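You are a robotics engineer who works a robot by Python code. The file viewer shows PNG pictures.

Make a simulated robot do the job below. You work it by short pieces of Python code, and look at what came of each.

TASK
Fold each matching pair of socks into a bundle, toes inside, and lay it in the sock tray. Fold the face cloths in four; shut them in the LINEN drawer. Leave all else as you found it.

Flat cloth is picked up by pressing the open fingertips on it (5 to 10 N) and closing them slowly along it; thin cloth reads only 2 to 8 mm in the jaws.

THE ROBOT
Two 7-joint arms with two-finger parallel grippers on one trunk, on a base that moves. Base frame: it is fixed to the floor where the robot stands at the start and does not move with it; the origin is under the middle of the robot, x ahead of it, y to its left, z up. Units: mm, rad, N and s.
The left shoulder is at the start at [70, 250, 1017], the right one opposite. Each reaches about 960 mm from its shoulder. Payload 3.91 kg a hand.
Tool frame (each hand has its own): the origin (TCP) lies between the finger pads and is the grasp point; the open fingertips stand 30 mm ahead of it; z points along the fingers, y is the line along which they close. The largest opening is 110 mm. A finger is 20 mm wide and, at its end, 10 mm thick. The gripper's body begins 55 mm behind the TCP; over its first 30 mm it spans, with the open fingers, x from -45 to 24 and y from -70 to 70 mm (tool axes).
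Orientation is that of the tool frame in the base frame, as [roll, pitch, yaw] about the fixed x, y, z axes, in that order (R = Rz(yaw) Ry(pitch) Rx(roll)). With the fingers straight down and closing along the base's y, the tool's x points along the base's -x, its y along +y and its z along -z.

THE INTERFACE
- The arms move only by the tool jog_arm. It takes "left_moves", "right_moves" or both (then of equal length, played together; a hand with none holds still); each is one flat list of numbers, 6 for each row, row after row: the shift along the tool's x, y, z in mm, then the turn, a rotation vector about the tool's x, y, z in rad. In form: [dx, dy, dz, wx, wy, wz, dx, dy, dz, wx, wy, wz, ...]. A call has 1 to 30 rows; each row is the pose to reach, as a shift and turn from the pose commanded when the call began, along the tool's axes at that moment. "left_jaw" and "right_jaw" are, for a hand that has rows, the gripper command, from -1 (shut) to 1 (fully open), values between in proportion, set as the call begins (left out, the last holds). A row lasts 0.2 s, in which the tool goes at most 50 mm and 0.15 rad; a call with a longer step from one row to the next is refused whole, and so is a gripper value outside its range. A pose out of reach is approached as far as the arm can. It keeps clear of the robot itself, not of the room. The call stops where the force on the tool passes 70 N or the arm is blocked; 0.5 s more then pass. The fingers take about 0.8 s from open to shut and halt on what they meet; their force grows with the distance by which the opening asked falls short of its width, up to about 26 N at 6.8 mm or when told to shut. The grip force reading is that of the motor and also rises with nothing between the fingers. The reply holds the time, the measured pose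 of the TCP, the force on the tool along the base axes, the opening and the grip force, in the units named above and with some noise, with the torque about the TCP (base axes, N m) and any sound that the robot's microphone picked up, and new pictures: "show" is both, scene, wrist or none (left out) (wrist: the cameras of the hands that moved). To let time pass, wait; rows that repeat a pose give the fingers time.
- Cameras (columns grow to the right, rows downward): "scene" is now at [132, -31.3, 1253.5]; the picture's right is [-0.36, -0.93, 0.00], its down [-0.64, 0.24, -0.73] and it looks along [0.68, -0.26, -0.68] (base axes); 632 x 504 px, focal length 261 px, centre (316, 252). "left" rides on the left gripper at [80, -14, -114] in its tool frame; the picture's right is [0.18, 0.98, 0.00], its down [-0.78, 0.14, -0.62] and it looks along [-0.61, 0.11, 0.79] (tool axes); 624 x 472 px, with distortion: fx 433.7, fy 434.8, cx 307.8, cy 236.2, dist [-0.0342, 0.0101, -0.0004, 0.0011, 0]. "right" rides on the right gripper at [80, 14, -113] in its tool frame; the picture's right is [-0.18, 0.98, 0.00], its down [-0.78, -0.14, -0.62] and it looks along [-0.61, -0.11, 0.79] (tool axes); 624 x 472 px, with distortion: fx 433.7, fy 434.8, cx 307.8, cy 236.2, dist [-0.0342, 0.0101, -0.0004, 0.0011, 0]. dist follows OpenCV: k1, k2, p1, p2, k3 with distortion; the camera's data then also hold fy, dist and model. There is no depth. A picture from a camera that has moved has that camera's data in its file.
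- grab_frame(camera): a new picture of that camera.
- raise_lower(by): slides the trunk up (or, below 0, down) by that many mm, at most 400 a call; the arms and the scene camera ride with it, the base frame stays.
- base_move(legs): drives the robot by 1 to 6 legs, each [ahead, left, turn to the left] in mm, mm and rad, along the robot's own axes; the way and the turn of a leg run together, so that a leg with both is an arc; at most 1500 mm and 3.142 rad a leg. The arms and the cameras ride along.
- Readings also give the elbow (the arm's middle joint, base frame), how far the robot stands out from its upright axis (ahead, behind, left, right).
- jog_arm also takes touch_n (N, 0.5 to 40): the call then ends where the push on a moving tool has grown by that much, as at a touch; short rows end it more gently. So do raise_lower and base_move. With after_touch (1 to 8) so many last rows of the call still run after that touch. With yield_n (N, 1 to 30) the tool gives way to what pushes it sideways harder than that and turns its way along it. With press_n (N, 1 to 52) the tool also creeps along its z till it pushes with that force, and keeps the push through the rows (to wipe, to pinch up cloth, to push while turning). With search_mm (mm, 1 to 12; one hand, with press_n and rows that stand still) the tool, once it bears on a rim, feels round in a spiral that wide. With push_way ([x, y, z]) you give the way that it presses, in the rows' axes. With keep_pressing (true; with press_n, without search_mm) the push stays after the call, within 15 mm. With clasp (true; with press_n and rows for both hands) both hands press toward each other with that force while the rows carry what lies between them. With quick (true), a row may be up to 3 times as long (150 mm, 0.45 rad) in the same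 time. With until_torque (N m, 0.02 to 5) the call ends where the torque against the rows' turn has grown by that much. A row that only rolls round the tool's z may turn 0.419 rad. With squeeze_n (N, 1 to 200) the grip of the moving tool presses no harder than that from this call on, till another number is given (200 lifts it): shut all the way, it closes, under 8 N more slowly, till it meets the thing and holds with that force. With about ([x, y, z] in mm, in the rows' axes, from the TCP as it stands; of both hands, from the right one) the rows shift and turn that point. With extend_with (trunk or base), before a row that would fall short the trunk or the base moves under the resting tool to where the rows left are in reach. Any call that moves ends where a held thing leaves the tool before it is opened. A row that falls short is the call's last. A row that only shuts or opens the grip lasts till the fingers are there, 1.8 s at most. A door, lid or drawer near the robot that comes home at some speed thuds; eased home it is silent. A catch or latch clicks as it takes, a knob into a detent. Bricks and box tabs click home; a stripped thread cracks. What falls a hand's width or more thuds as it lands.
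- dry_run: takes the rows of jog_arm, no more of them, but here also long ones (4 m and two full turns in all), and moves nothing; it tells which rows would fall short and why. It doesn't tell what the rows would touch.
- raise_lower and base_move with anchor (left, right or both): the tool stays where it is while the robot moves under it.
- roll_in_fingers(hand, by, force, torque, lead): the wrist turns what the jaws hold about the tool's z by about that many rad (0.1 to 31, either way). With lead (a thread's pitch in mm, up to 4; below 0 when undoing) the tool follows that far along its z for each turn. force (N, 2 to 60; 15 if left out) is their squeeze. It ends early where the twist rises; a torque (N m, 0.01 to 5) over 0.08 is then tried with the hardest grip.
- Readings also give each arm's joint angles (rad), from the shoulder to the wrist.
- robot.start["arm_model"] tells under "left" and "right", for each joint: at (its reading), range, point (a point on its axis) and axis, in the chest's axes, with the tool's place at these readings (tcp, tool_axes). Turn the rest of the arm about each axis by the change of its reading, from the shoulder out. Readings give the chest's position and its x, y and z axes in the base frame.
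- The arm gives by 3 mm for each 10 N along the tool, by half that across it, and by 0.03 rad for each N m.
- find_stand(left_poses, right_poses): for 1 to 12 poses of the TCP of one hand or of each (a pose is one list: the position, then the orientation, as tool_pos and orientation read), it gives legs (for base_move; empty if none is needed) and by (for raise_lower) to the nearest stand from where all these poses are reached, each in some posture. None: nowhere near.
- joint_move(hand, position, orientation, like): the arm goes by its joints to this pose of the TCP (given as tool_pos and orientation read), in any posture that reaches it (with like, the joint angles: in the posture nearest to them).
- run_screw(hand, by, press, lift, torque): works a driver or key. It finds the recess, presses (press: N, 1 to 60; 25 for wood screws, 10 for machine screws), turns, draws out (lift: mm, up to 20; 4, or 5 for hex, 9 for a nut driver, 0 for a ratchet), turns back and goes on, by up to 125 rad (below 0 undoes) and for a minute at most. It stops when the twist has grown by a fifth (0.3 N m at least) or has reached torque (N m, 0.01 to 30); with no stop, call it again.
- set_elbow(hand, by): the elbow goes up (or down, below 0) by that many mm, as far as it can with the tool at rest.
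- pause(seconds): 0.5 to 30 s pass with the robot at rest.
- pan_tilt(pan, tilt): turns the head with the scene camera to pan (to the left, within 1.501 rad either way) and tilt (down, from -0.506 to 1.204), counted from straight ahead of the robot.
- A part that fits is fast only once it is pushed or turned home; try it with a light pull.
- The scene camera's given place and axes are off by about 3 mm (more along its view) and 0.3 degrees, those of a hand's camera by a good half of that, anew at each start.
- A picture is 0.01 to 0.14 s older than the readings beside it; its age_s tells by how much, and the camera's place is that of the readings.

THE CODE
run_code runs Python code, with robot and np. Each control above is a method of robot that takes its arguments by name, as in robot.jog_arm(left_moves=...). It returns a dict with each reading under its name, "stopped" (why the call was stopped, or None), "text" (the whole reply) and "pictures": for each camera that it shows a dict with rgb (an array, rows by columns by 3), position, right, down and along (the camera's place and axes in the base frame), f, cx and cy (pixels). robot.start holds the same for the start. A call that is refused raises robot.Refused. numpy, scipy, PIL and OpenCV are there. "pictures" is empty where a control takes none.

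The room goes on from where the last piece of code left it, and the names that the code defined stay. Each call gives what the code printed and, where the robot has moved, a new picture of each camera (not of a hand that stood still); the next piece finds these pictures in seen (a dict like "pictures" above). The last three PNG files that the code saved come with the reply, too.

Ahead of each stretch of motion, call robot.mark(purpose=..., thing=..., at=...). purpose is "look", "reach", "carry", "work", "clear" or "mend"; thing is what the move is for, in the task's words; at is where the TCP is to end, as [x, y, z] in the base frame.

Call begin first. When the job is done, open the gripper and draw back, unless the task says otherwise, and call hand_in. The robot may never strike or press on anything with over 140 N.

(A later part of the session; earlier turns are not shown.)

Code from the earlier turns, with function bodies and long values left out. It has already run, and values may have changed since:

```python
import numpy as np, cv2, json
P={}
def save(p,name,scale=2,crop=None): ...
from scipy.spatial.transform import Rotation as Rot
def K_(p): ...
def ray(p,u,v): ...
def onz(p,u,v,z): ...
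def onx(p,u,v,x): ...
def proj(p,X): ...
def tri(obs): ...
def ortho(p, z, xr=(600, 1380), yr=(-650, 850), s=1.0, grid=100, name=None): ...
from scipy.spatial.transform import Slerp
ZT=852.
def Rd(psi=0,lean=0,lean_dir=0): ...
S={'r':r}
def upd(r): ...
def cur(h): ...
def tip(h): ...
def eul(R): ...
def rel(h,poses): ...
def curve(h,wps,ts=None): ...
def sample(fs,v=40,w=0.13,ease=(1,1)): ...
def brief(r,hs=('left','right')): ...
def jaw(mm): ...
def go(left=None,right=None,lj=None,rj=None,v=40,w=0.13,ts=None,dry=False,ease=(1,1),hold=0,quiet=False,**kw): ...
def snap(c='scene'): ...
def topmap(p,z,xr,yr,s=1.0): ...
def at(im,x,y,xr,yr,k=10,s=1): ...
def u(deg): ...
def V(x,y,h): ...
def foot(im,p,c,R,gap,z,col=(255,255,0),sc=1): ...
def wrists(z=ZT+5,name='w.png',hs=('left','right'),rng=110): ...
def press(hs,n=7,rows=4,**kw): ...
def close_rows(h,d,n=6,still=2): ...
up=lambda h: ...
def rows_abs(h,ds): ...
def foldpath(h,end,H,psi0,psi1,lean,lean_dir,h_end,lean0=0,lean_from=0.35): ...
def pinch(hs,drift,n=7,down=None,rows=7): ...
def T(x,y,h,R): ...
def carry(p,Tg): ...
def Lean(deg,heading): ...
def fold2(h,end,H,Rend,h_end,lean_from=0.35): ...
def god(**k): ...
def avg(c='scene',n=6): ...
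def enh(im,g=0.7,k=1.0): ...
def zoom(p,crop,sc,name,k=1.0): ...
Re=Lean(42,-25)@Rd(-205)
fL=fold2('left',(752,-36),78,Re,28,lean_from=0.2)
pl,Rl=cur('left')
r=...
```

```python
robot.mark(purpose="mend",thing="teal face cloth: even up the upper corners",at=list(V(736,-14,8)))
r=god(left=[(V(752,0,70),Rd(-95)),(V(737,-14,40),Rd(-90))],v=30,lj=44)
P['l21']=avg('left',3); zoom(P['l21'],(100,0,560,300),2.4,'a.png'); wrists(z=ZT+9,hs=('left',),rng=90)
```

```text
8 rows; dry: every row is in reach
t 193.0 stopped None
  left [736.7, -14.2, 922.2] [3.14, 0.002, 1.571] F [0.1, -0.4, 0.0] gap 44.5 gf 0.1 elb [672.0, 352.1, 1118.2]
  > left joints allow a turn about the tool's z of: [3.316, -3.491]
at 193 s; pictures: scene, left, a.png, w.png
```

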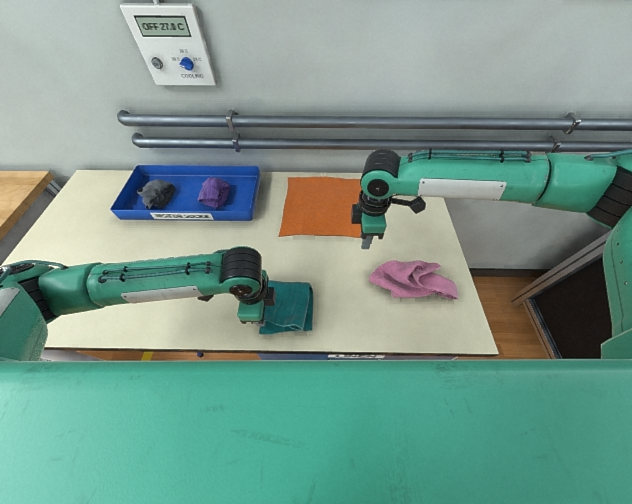

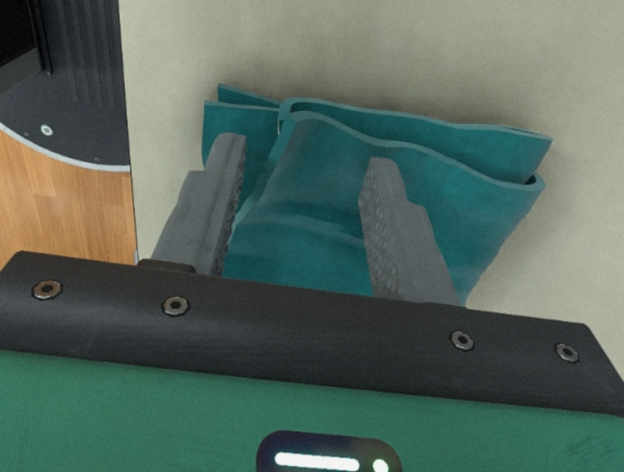

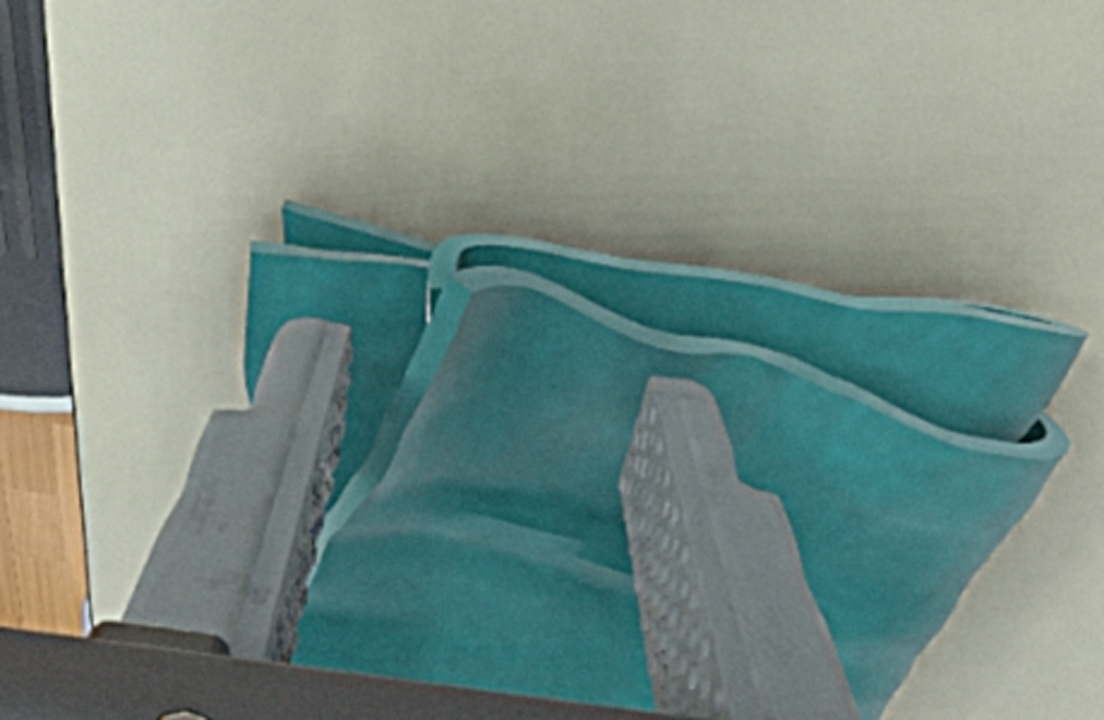

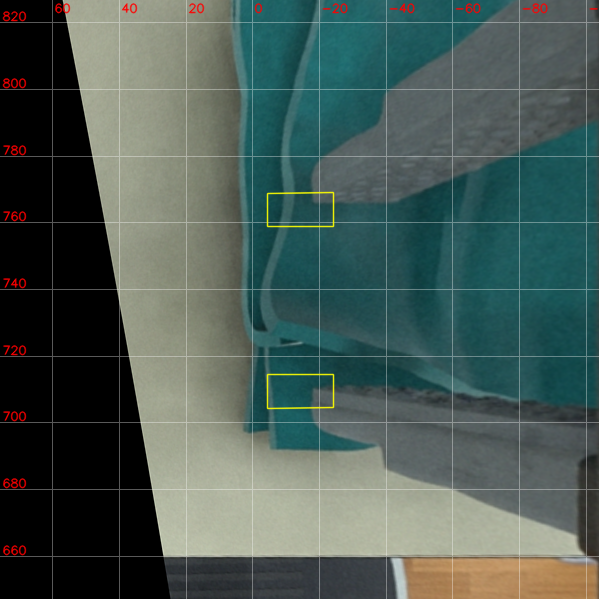

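```python
robot.mark(purpose="mend",thing="teal face cloth: smooth the upper corners down",at=list(V(680,-6,13)))
r=god(left=[(V(726,-5,22),Rd(-90)),(V(706,-5,17),Rd(-90)),(V(680,-6,13),Rd(-90)),(V(672,-6,22),Rd(-90)),(V(690,0,60),Rd(-90)),(V(740,10,85),Rd(-90))],v=14)
P['l22']=avg('left',3); zoom(P['l22'],(100,0,560,300),2.4,'a.png'); ortho(avg(),865,xr=(640,940),yr=(-200,100),s=2.5,grid=50,name='b.png')
```

```text
16 rows; dry: every row is in reach
t 196.7 stopped None
  left [740.3, 10.1, 966.4] [3.142, 0.003, 1.569] F [-0.2, 0.0, -0.2] gap 44.5 gf 0.1 elb [666.0, 374.0, 1141.9]
  > left joints allow a turn about the tool's z of: [2.967, -3.316]
at 197 s; pictures: scene, left, a.png, b.png
```

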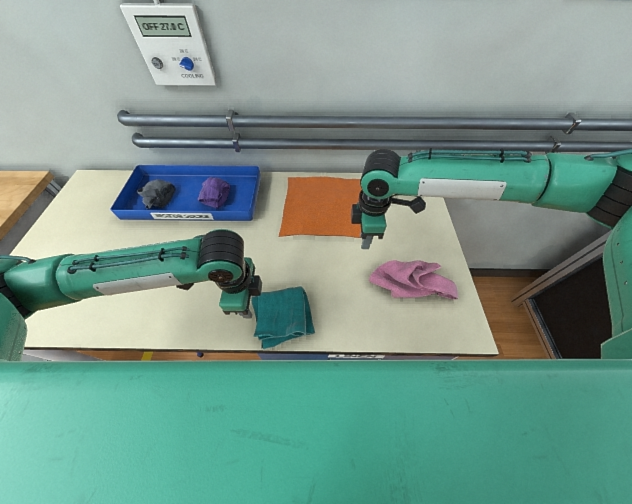

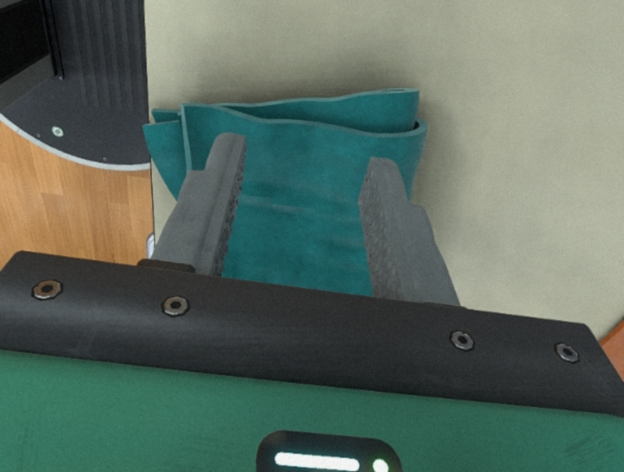

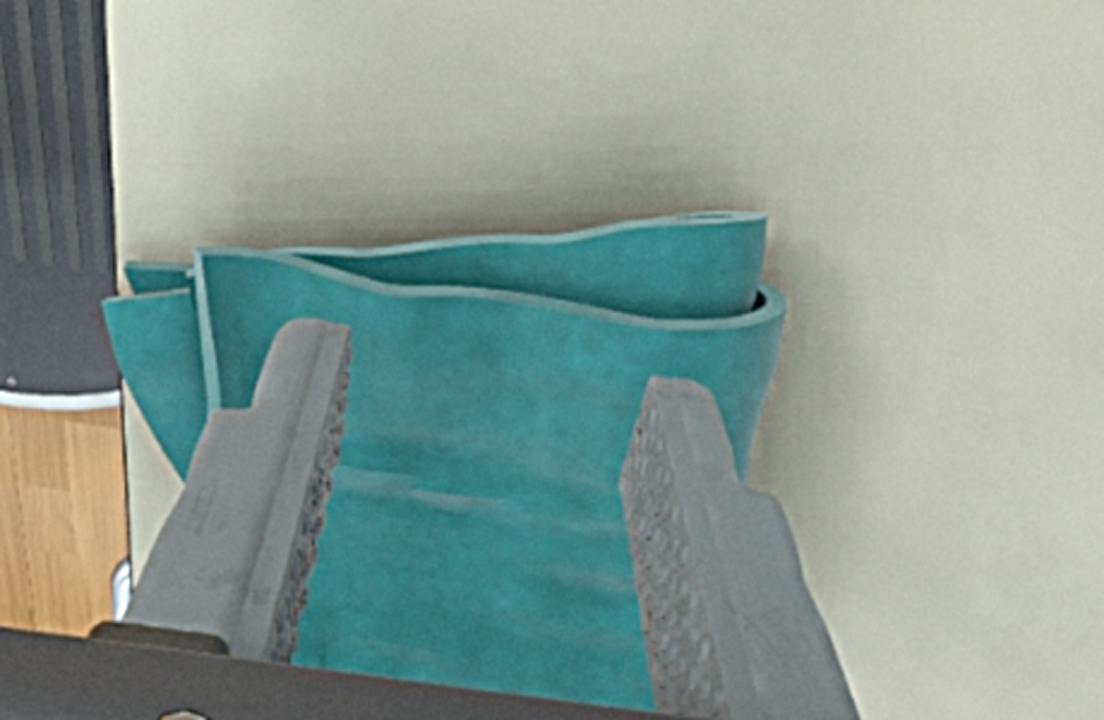

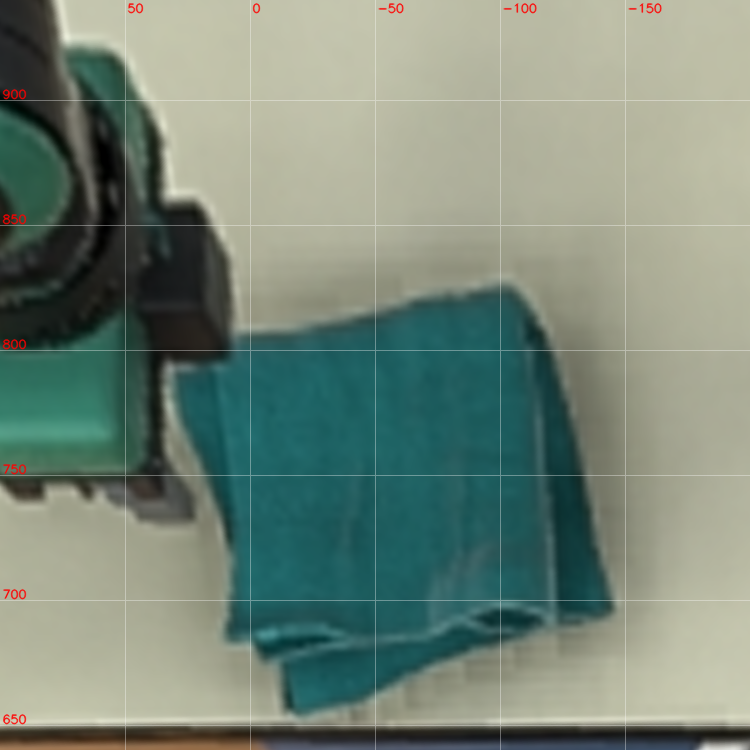

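```python
robot.mark(purpose="reach",thing="orange face cloth (near corners)",at=list(V(1032,-39,2)))
r=god(left=[(V(900,-20,90),Rd(-90)),(V(1020,-37,50),Rd(-90)),(V(1032,-39,14),Rd(-90))],
      right=[(V(960,-277,95),Rd(90)),(V(1022,-283,50),Rd(90)),(V(1031,-284,14),Rd(90))],ts=[0.5,0.87,1],lj=30,rj=30,v=40)
wrists(z=ZT+3,rng=75)
```

```text
11 rows; dry: every row is in reach
t 200.1 stopped None
  left [1032.6, -36.8, 897.6] [3.138, -0.004, 1.579] F [0.0, -0.1, -0.2] gap 30.4 gf 0.1 elb [771.1, 226.1, 1140.3]
  right [1030.5, -284.1, 895.8] [-3.14, 0.002, -1.572] F [0.0, -0.1, -0.1] gap 30.4 gf 0.0 elb [802.1, -551.8, 1217.0]
  > left joints allow a turn about the tool's z of: [2.269, -4.363]
  > right joints allow a turn about the tool's z of: [3.665, -2.269]
at 200 s; pictures: scene, right, left, w.png
```

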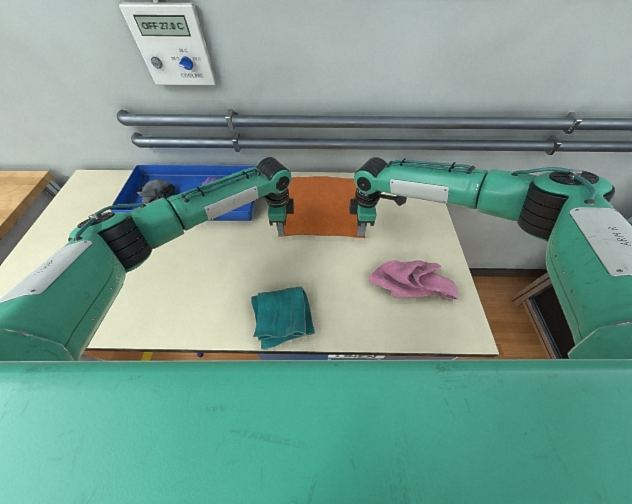

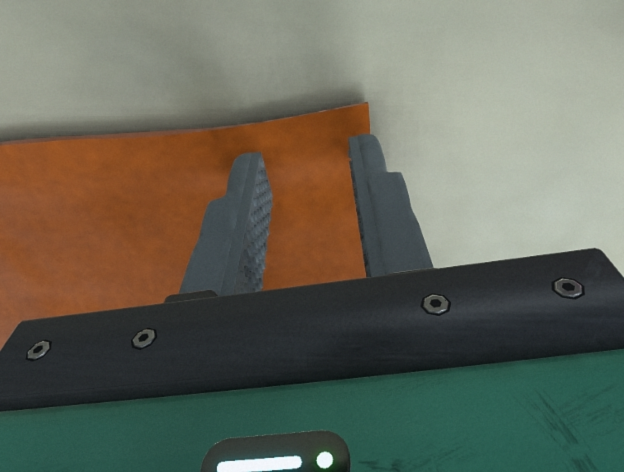

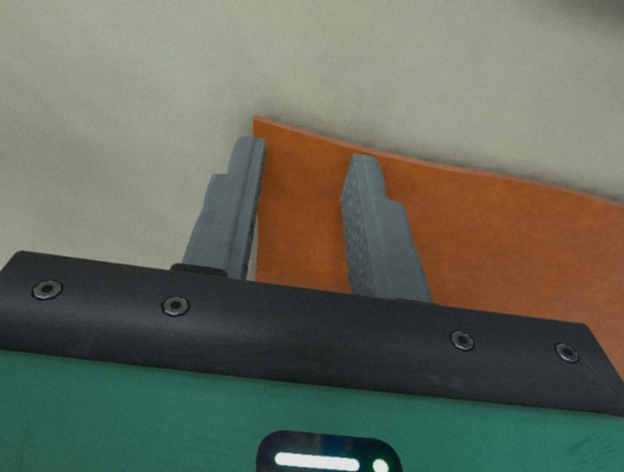

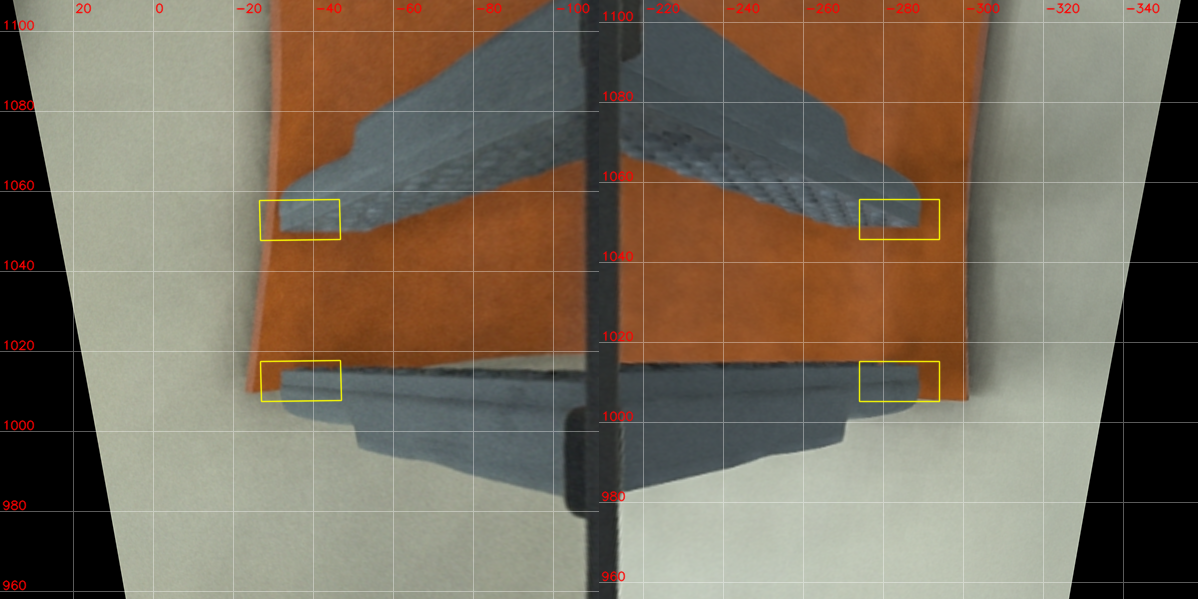

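```python
r=pinch(('left','right'),{'left':[10,0,0],'right':[10,0,0]},n=7,down={'left':[2,-6,-10],'right':[0,0,-9]},rows=6)
```

```text
t 201.5 stopped None
  left [1034.2, -42.7, 885.9] [3.136, -0.005, 1.579] F [-1.2, 2.0, 7.9] gap 30.4 gf 0.1 elb [771.8, 216.1, 1134.0]
  right [1031.2, -284.3, 883.8] [-3.137, 0.002, -1.575] F [-1.8, -1.1, 8.1] gap 30.1 gf 0.1 elb [801.0, -548.0, 1208.2]
  > left_mean force: [-0.38, 2.49, 9.13]
  > right_mean force: [-0.66, -1.11, 8.17]
  > left joints allow a turn about the tool's z of: [2.269, -4.363]
  > right joints allow a turn about the tool's z of: [3.665, -2.269]
t 203.1 stopped None
  left [1043.9, -44.3, 887.6] [-3.14, -0.002, 1.576] F [-2.0, -1.1, 7.1] gap 5.1 gf 21.6 elb [775.8, 207.9, 1136.9]
  right [1040.6, -283.3, 884.6] [-3.138, 0.005, -1.568] F [-2.5, 0.5, 6.6] gap 4.2 gf 26.3 elb [804.0, -541.0, 1207.2]
  > left_mean force: [-1.71, -1.14, 7.46]
  > right_mean force: [-2.33, 0.38, 7.42]
  > left joints allow a turn about the tool's z of: [2.269, -4.363]
  > right joints allow a turn about the tool's z of: [3.665, -2.269]
at 203 s; pictures: scene, right, left
```

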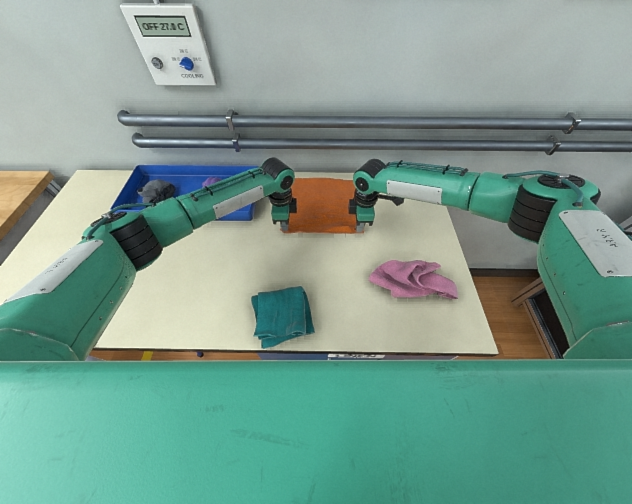

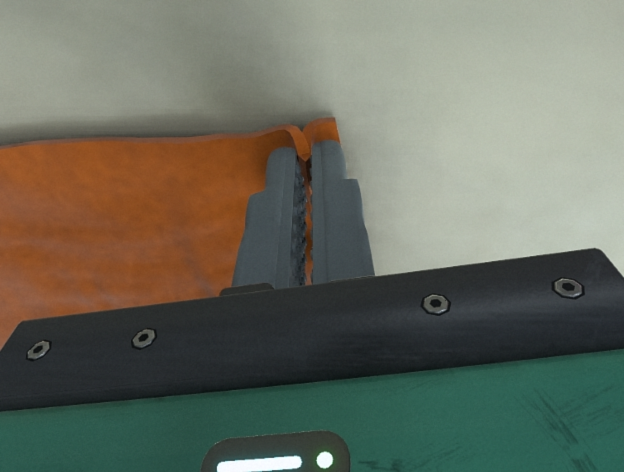

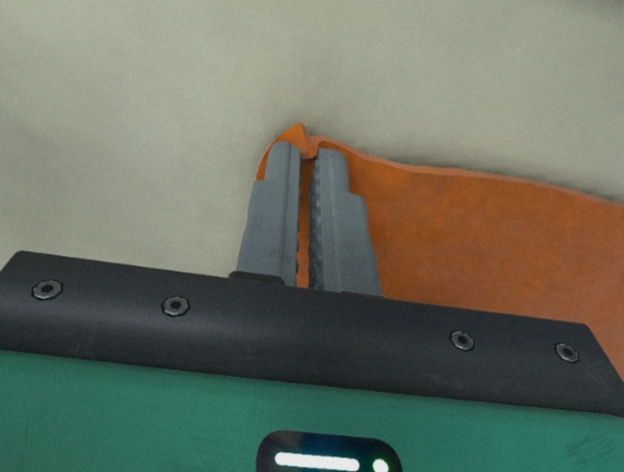

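```python
robot.mark(purpose="work",thing="orange face cloth: draw it near for the first fold",at=list(V(815,-30,85)))
def drag(h,y): return [(V(1020,y+2,22),None),(V(920,y+9,55),None),(V(815,y+14,85),None)]
r=god(left=drag('left',-44),right=drag('right',-284),v=24,squeeze_n=200)
P['s23']=avg(n=3); ortho(P['s23'],855,xr=(740,1140),yr=(-380,70),s=2,grid=50,name='a.png')
```

```text
13 rows; dry: every row is in reach
t 206.1 stopped None
  left [815.3, -29.4, 962.7] [3.14, 0.003, 1.574] F [0.1, -2.6, -0.2] gap 3.2 gf 16.2 elb [707.0, 326.0, 1133.1]
  right [815.7, -269.6, 964.0] [-3.142, 0.005, -1.568] F [-0.3, 2.2, -0.3] gap 3.8 gf 26.3 elb [766.1, -629.0, 1240.9]
  > left joints allow a turn about the tool's z of: [2.967, -3.491]
  > right joints allow a turn about the tool's z of: [3.491, -2.967]
at 206 s; pictures: scene, right, left, a.png
```

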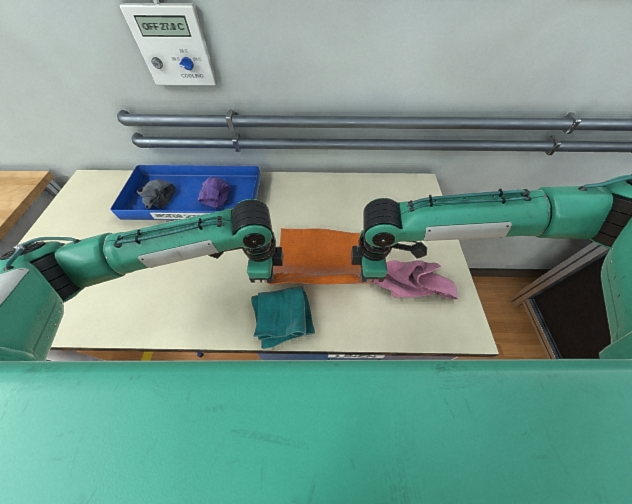

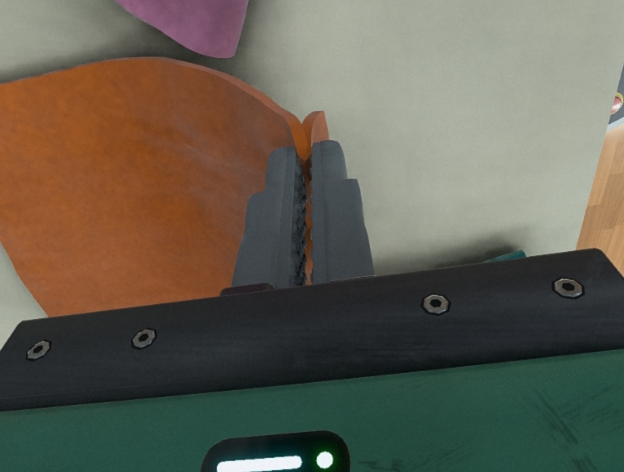

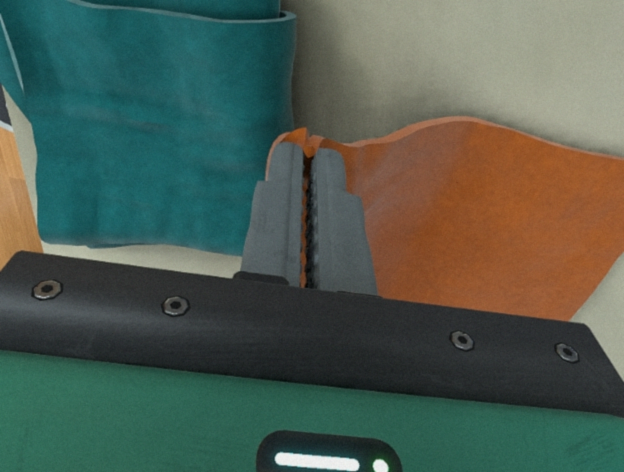

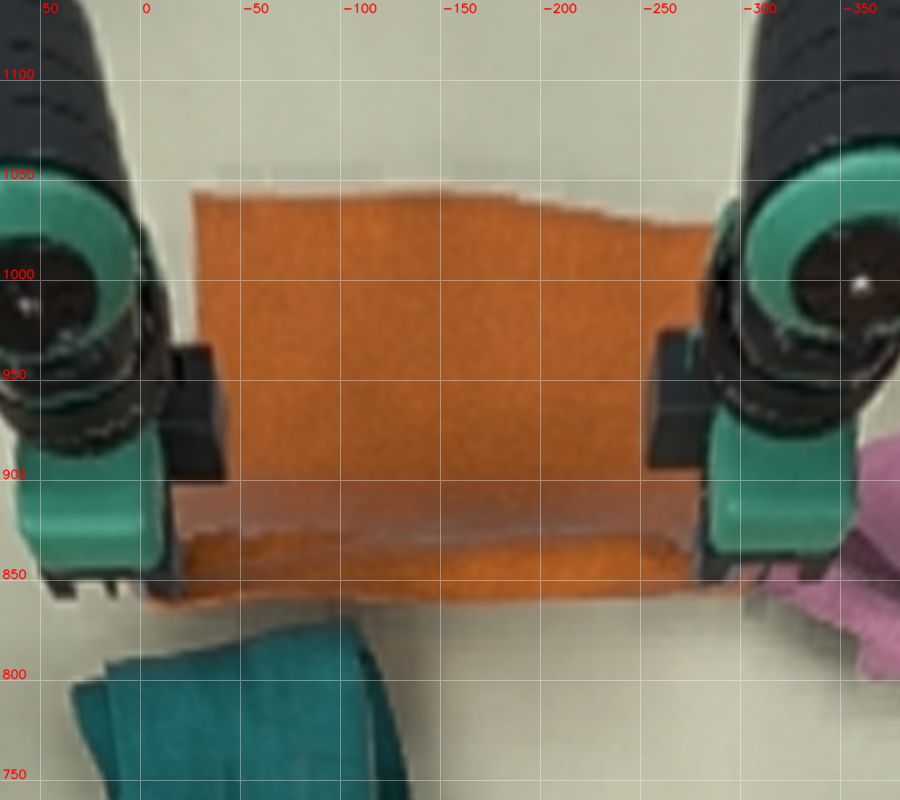

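```python
def over(h,end,Rend,h_end,H=32):
    t0=tip(h); e=np.array([end[0],end[1],ZT+h_end],float); sl=Slerp([0,1],Rot.from_matrix([cur(h)[1],Rend]))
    def f(s):
        t=t0+(e-t0)*s; t[2]=t0[2]+(e[2]-t0[2])*s**2.6+H*0.25*np.sin(np.pi*s)
        q=np.clip((s-0.15)/0.85,0,1); R=sl(q).as_matrix(); return t-30*R[:,2],R
    return f
for ln in (40,36,32):
    fL=over('left',(997,-38),Lean(ln,177)@Rd(-93),18); fR=over('right',(981,-274),Lean(ln,177)@Rd(87),17)
    d=go(left=fL,right=fR,v=20,dry=True)
    if 'every row' in d['text']: break
robot.mark(purpose="work",thing="orange face cloth: first fold",at=list(fL(1)[0]))
r=god(left=fL,right=fR,v=20)
P['s24']=avg(n=3); ortho(P['s24'],858,xr=(740,1140),yr=(-380,70),s=2,grid=50,name='a.png')
```

```text
14 rows; dry: every row is in reach
14 rows; dry: every row is in reach
t 209.4 stopped None
  left [1019.1, -39.0, 892.3] [-2.438, 0.0, 1.522] F [-0.5, -1.8, 1.0] gap 3.2 gf 16.1 elb [803.9, 65.9, 1162.1]
  right [1000.6, -275.8, 892.2] [2.445, -0.006, -1.627] F [-0.1, 1.4, 0.3] gap 3.8 gf 26.0 elb [816.8, -449.9, 1178.0]
  > left joints allow a turn about the tool's z of: [1.745, -4.189]
  > right joints allow a turn about the tool's z of: [4.014, -1.92]
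at 209 s; pictures: scene, right, left, a.png
```

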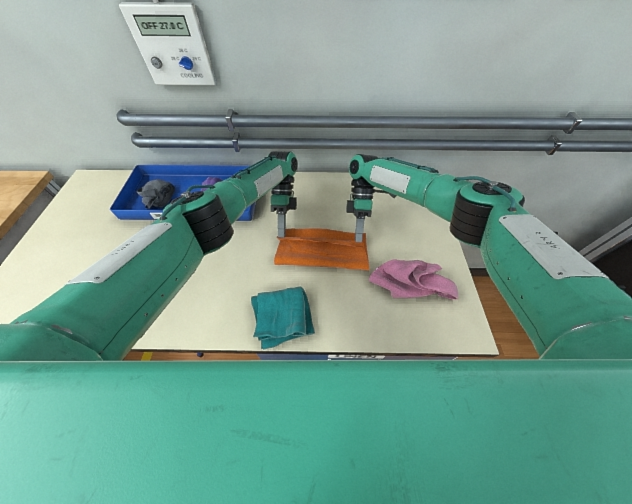

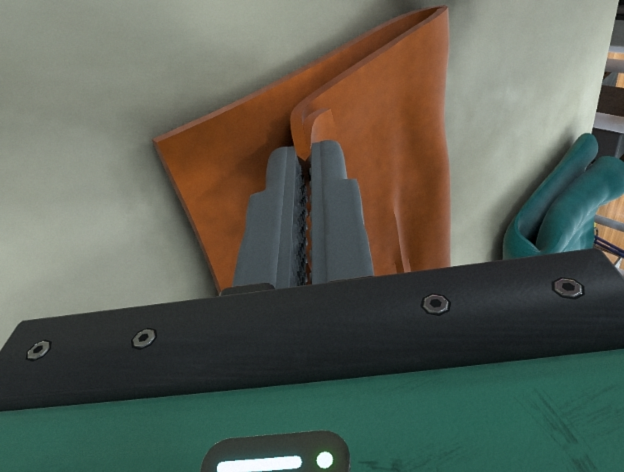

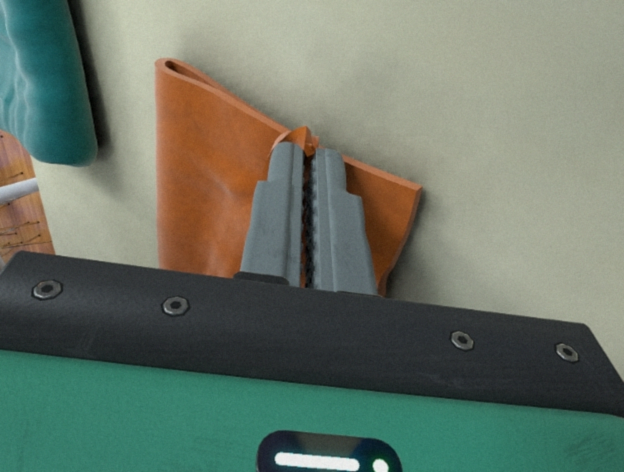

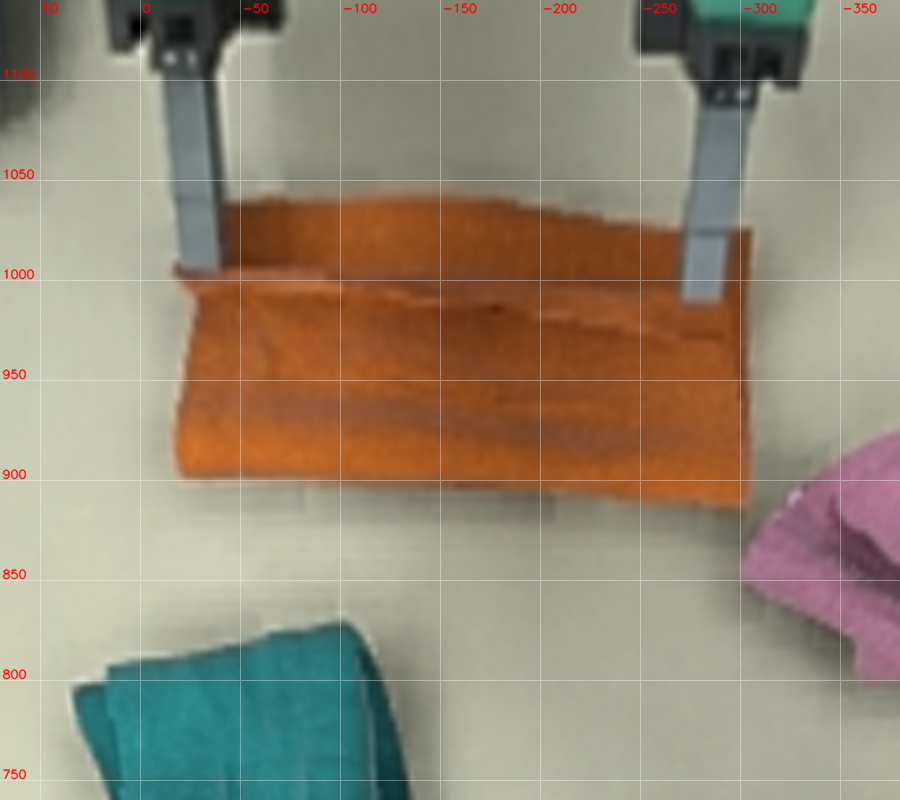

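```python
robot.mark(purpose="clear",thing="orange face cloth after the first fold",at=list(V(1015,-200,90)))
tl=tip('left');tr=tip('right')
FAR=Lean(4,177)@Rd(-183); NEAR=Lean(18,-3)@Rd(-3)
L=[T(tl[0]+8,tl[1],25,Lean(38,177)@Rd(-93)),T(tl[0]+32,tl[1],40,Lean(28,177)@Rd(-93)),T(tl[0]+38,tl[1]-25,85,Lean(15,177)@Rd(-112)),T(1020,-190,90,FAR)]
Rr=[T(tr[0]+8,tr[1],25,Lean(38,177)@Rd(87)),T(tr[0]+32,tr[1],40,Lean(28,177)@Rd(87)),T(tr[0]+25,tr[1]-5,90,Lean(15,177)@Rd(68)),T(895,-290,95,NEAR)]
r=god(left=L,right=Rr,ts=[0.08,0.2,0.42,1],v=35,w=0.14,lj=26,rj=26)
P['s25']=avg(n=3); ortho(P['s25'],858,xr=(740,1140),yr=(-380,70),s=2,grid=50,name='a.png')
wrists(z=ZT+6,rng=120)
```

```text
17 rows; dry: every row is in reach
t 213.1 stopped None
  left [1018.8, -190.2, 971.3] [-3.136, 0.066, -0.056] F [0.0, 0.2, -0.3] gap 26.2 gf 0.0 elb [816.9, 113.1, 1194.0]
  right [884.8, -290.8, 975.9] [3.14, 0.318, 3.088] F [0.0, 0.1, -0.2] gap 25.6 gf 0.0 elb [759.0, -641.0, 1247.0]
  > left joints allow a turn about the tool's z of: [0.698, -5.585]
  > right joints allow a turn about the tool's z of: [2.793, -4.887]
at 213 s; pictures: scene, right, left, a.png, w.png
```

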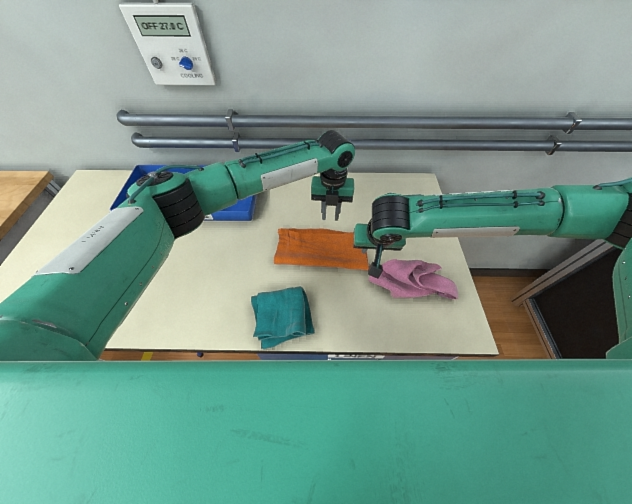

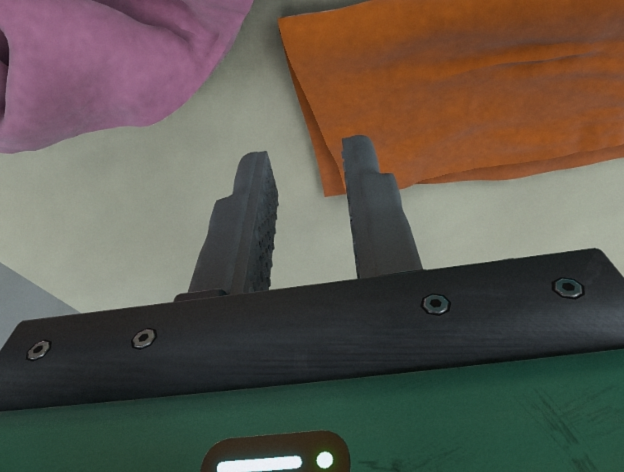

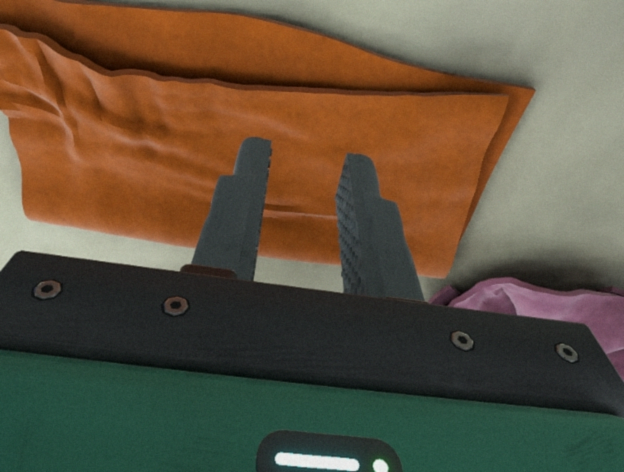

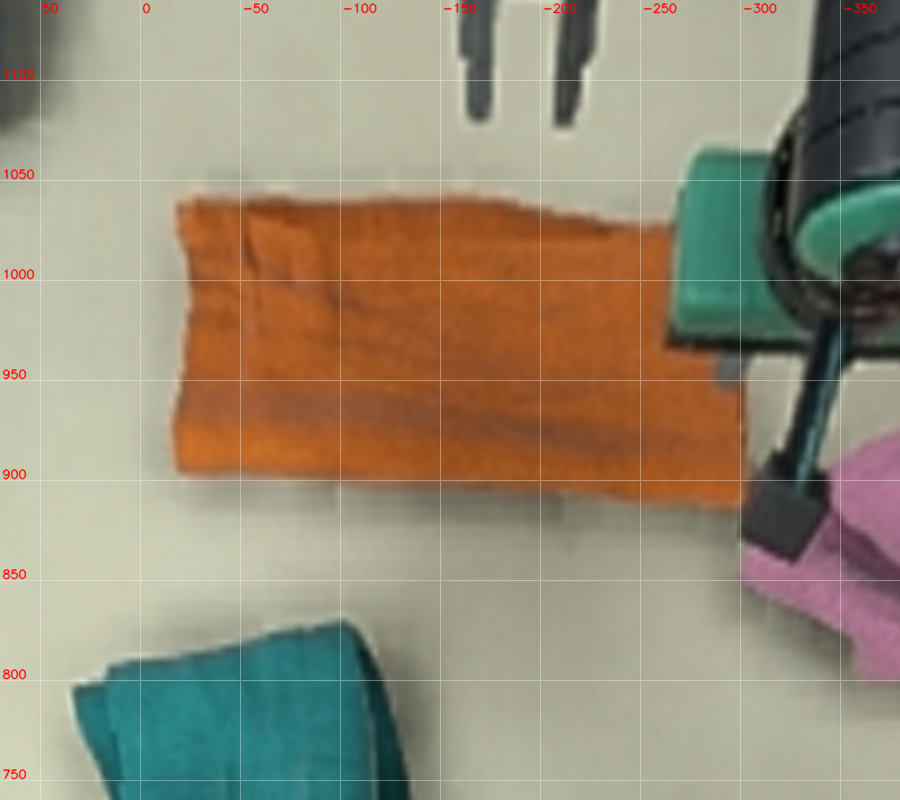

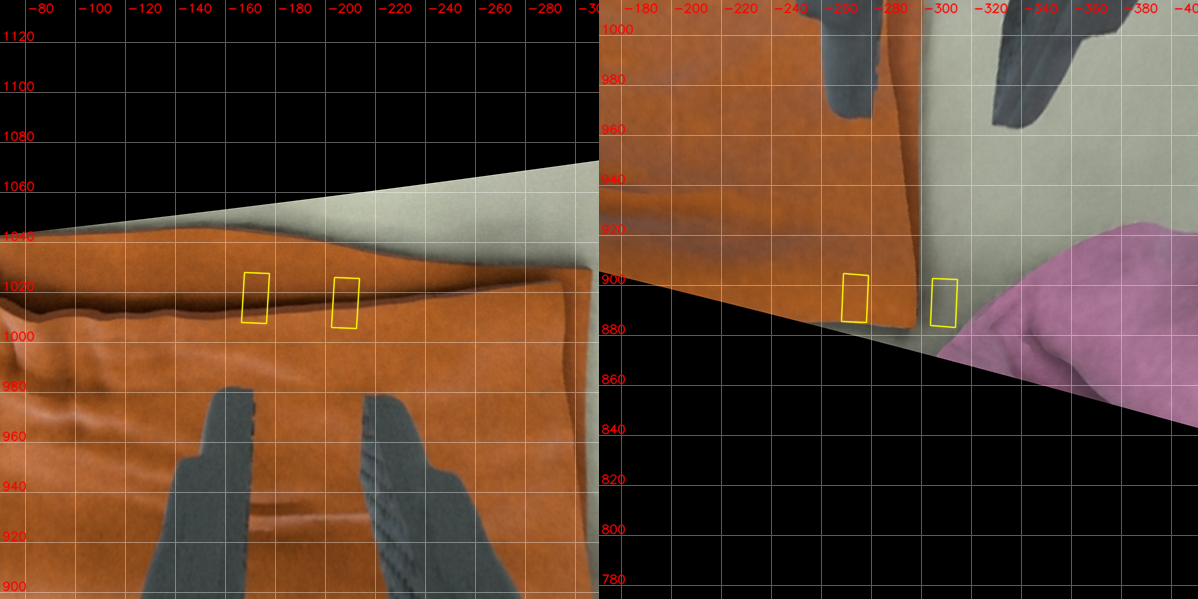

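```python
FAR0=Lean(1.5,87)@FAR
robot.mark(purpose="reach",thing="orange face cloth (right corners, both layers)",at=list(V(1008,-275,5)))
r=god(left=[T(1010,-262,55,FAR0),T(1008,-275,18,FAR0)],right=[T(902,-273,60,NEAR),T(906,-268,28,NEAR)],ts=[0.7,1],v=30,lj=44,rj=44)
wrists(z=ZT+5,rng=75); print(tip('left'),tip('right'))
```

```text
7 rows; dry: every row is in reach
t 215.6 stopped None
  left [1009.8, -275.2, 900.0] [-3.114, 0.068, -0.046] F [0.0, -0.1, -0.2] gap 44.2 gf 0.0 elb [796.9, 7.9, 1166.9]
  right [896.9, -266.5, 907.9] [3.14, 0.316, 3.089] F [-0.1, -0.3, 0.1] gap 43.8 gf 0.0 elb [771.9, -607.0, 1212.2]
  > left joints allow a turn about the tool's z of: [0.698, -5.411]
  > right joints allow a turn about the tool's z of: [2.793, -5.061]
[1007.8 -274.3  870.1] [ 906.2 -266.9  879.4]
at 216 s; pictures: scene, right, left, w.png
```

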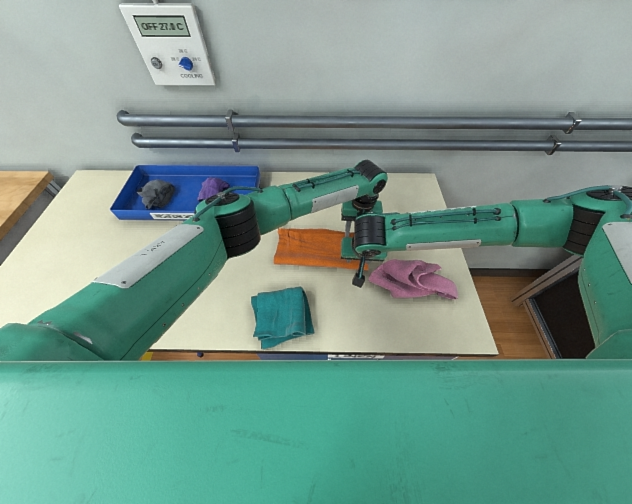

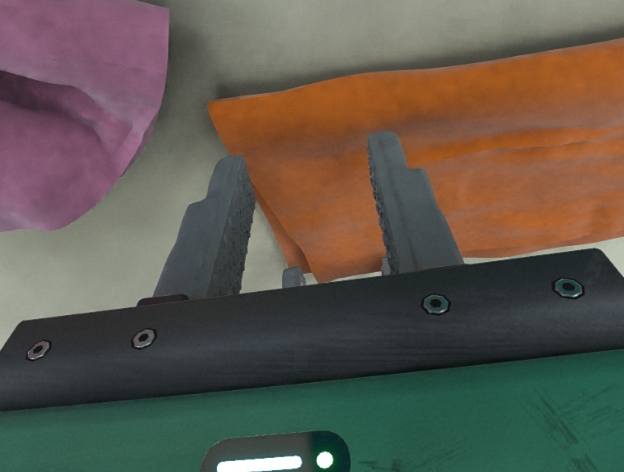

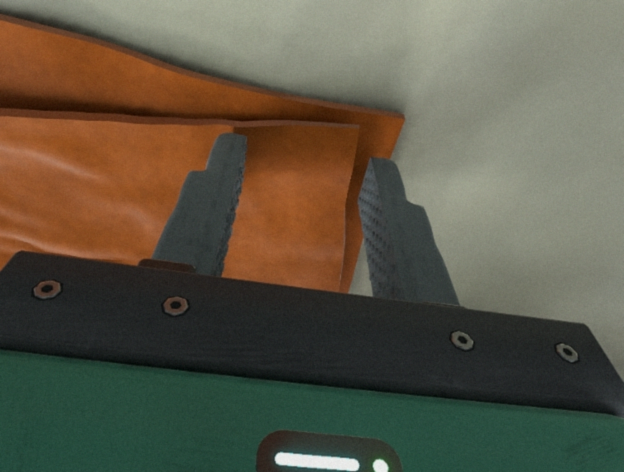

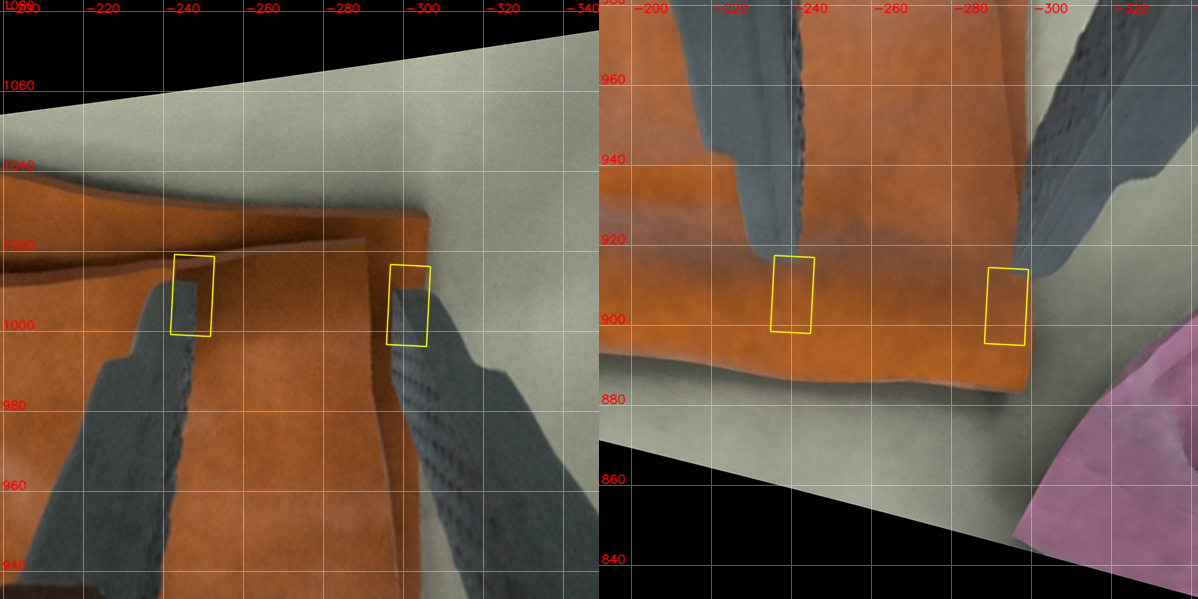

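```python
m0=np.array(S['r']['left_moment'])
r=upd(robot.jog_arm(left_moves=rows_abs('left',[[-3,0.5,-5]]+[[-5,1,-8]]*6),right_moves=rows_abs('right',[[-3,0,-9]]+[[-5,0,-15]]*6),press_n=8)); brief(r)
print('moment',m0.tolist(),r['left_moment'],tip('left'),tip('right'))
```

```text
t 217.5 stopped None
  left [1004.3, -274.6, 888.0] [-3.112, 0.063, -0.045] F [1.5, 0.1, 7.8] gap 44.2 gf 0.0 elb [794.3, 8.1, 1160.0]
  right [894.8, -266.4, 887.9] [3.135, 0.32, 3.086] F [0.0, -0.3, 7.2] gap 43.2 gf 0.0 elb [768.9, -605.0, 1198.9]
  > left_mean force: [1.86, -0.34, 7.74]
  > right_mean force: [0.34, -0.93, 6.67]
  > left joints allow a turn about the tool's z of: [0.698, -5.411]
  > right joints allow a turn about the tool's z of: [2.793, -5.061]
moment [0.03, 0.0, -0.01] [0.16, -0.08, -0.04] [1002.5 -273.6  858.1] [ 904.2 -266.7  859.4]
at 217 s; pictures: scene, right, left
```

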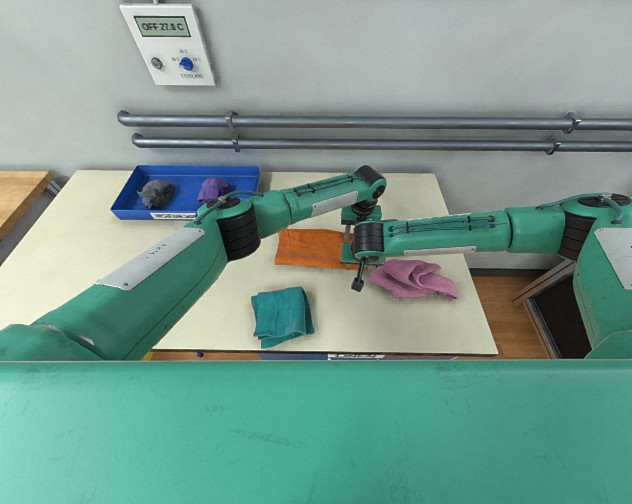

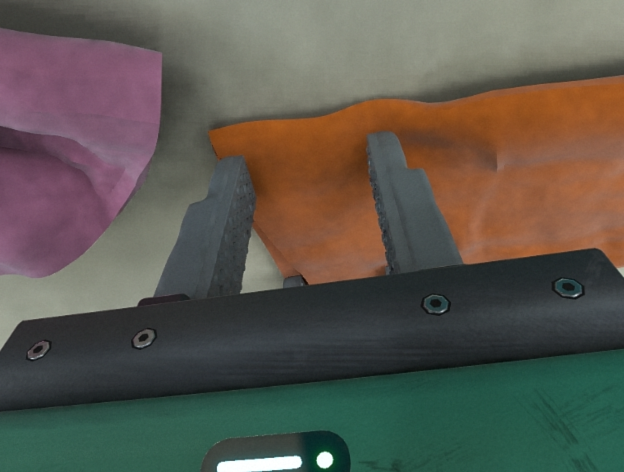

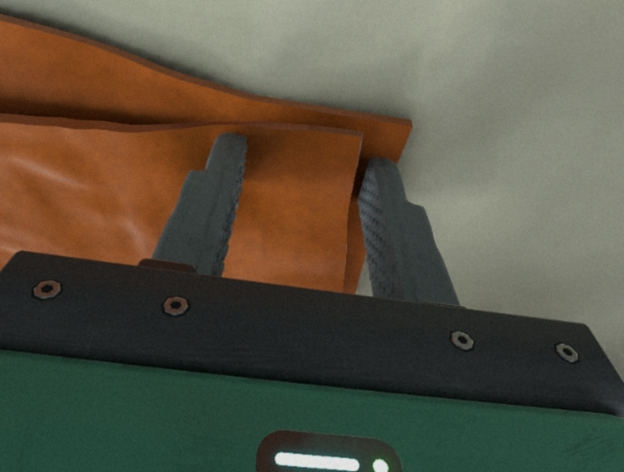

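```python
def close_rows2(h,d,rv,n=5,still=2):
    Q=cur(h)[1]; out=[]
    for i in list(range(1,n+1))+[n]*still:
        out+=list(Q.T@(np.array(d,float)*i/n))+list(Q.T@(np.array(rv,float)*i/n))
    return [float(x) for x in out]
r=upd(robot.jog_arm(left_moves=close_rows2('left',16*u(87),np.radians(2)*u(-3)),right_moves=close_rows('right',17*u(87),5,2),left_jaw=-1,right_jaw=-1,press_n=8,squeeze_n=20)); brief(r)
print(r['left_moment'],tip('left'),tip('right'))
zoom(avg('left',3),(180,60,460,280),3.5,'a.png')
```

```text
t 219.5 stopped None
  left [1004.6, -260.1, 888.4] [-3.084, 0.07, -0.046] F [-0.1, -2.3, 8.8] gap 9.6 gf 15.9 elb [795.9, 19.1, 1159.8]
  right [896.3, -249.4, 887.2] [3.14, 0.314, 3.089] F [1.4, -2.2, 6.9] gap 5.1 gf 20.3 elb [776.0, -590.1, 1193.8]
  > left_mean force: [-0.46, -2.54, 8.15]
  > right_mean force: [0.87, -2.43, 7.26]
  > left joints allow a turn about the tool's z of: [0.698, -5.411]
  > right joints allow a turn about the tool's z of: [2.618, -5.061]
[0.05, 0.01, -0.02] [1002.6 -258.3  858.5] [ 905.6 -249.8  858.7]
at 219 s; pictures: scene, right, left, a.png
```

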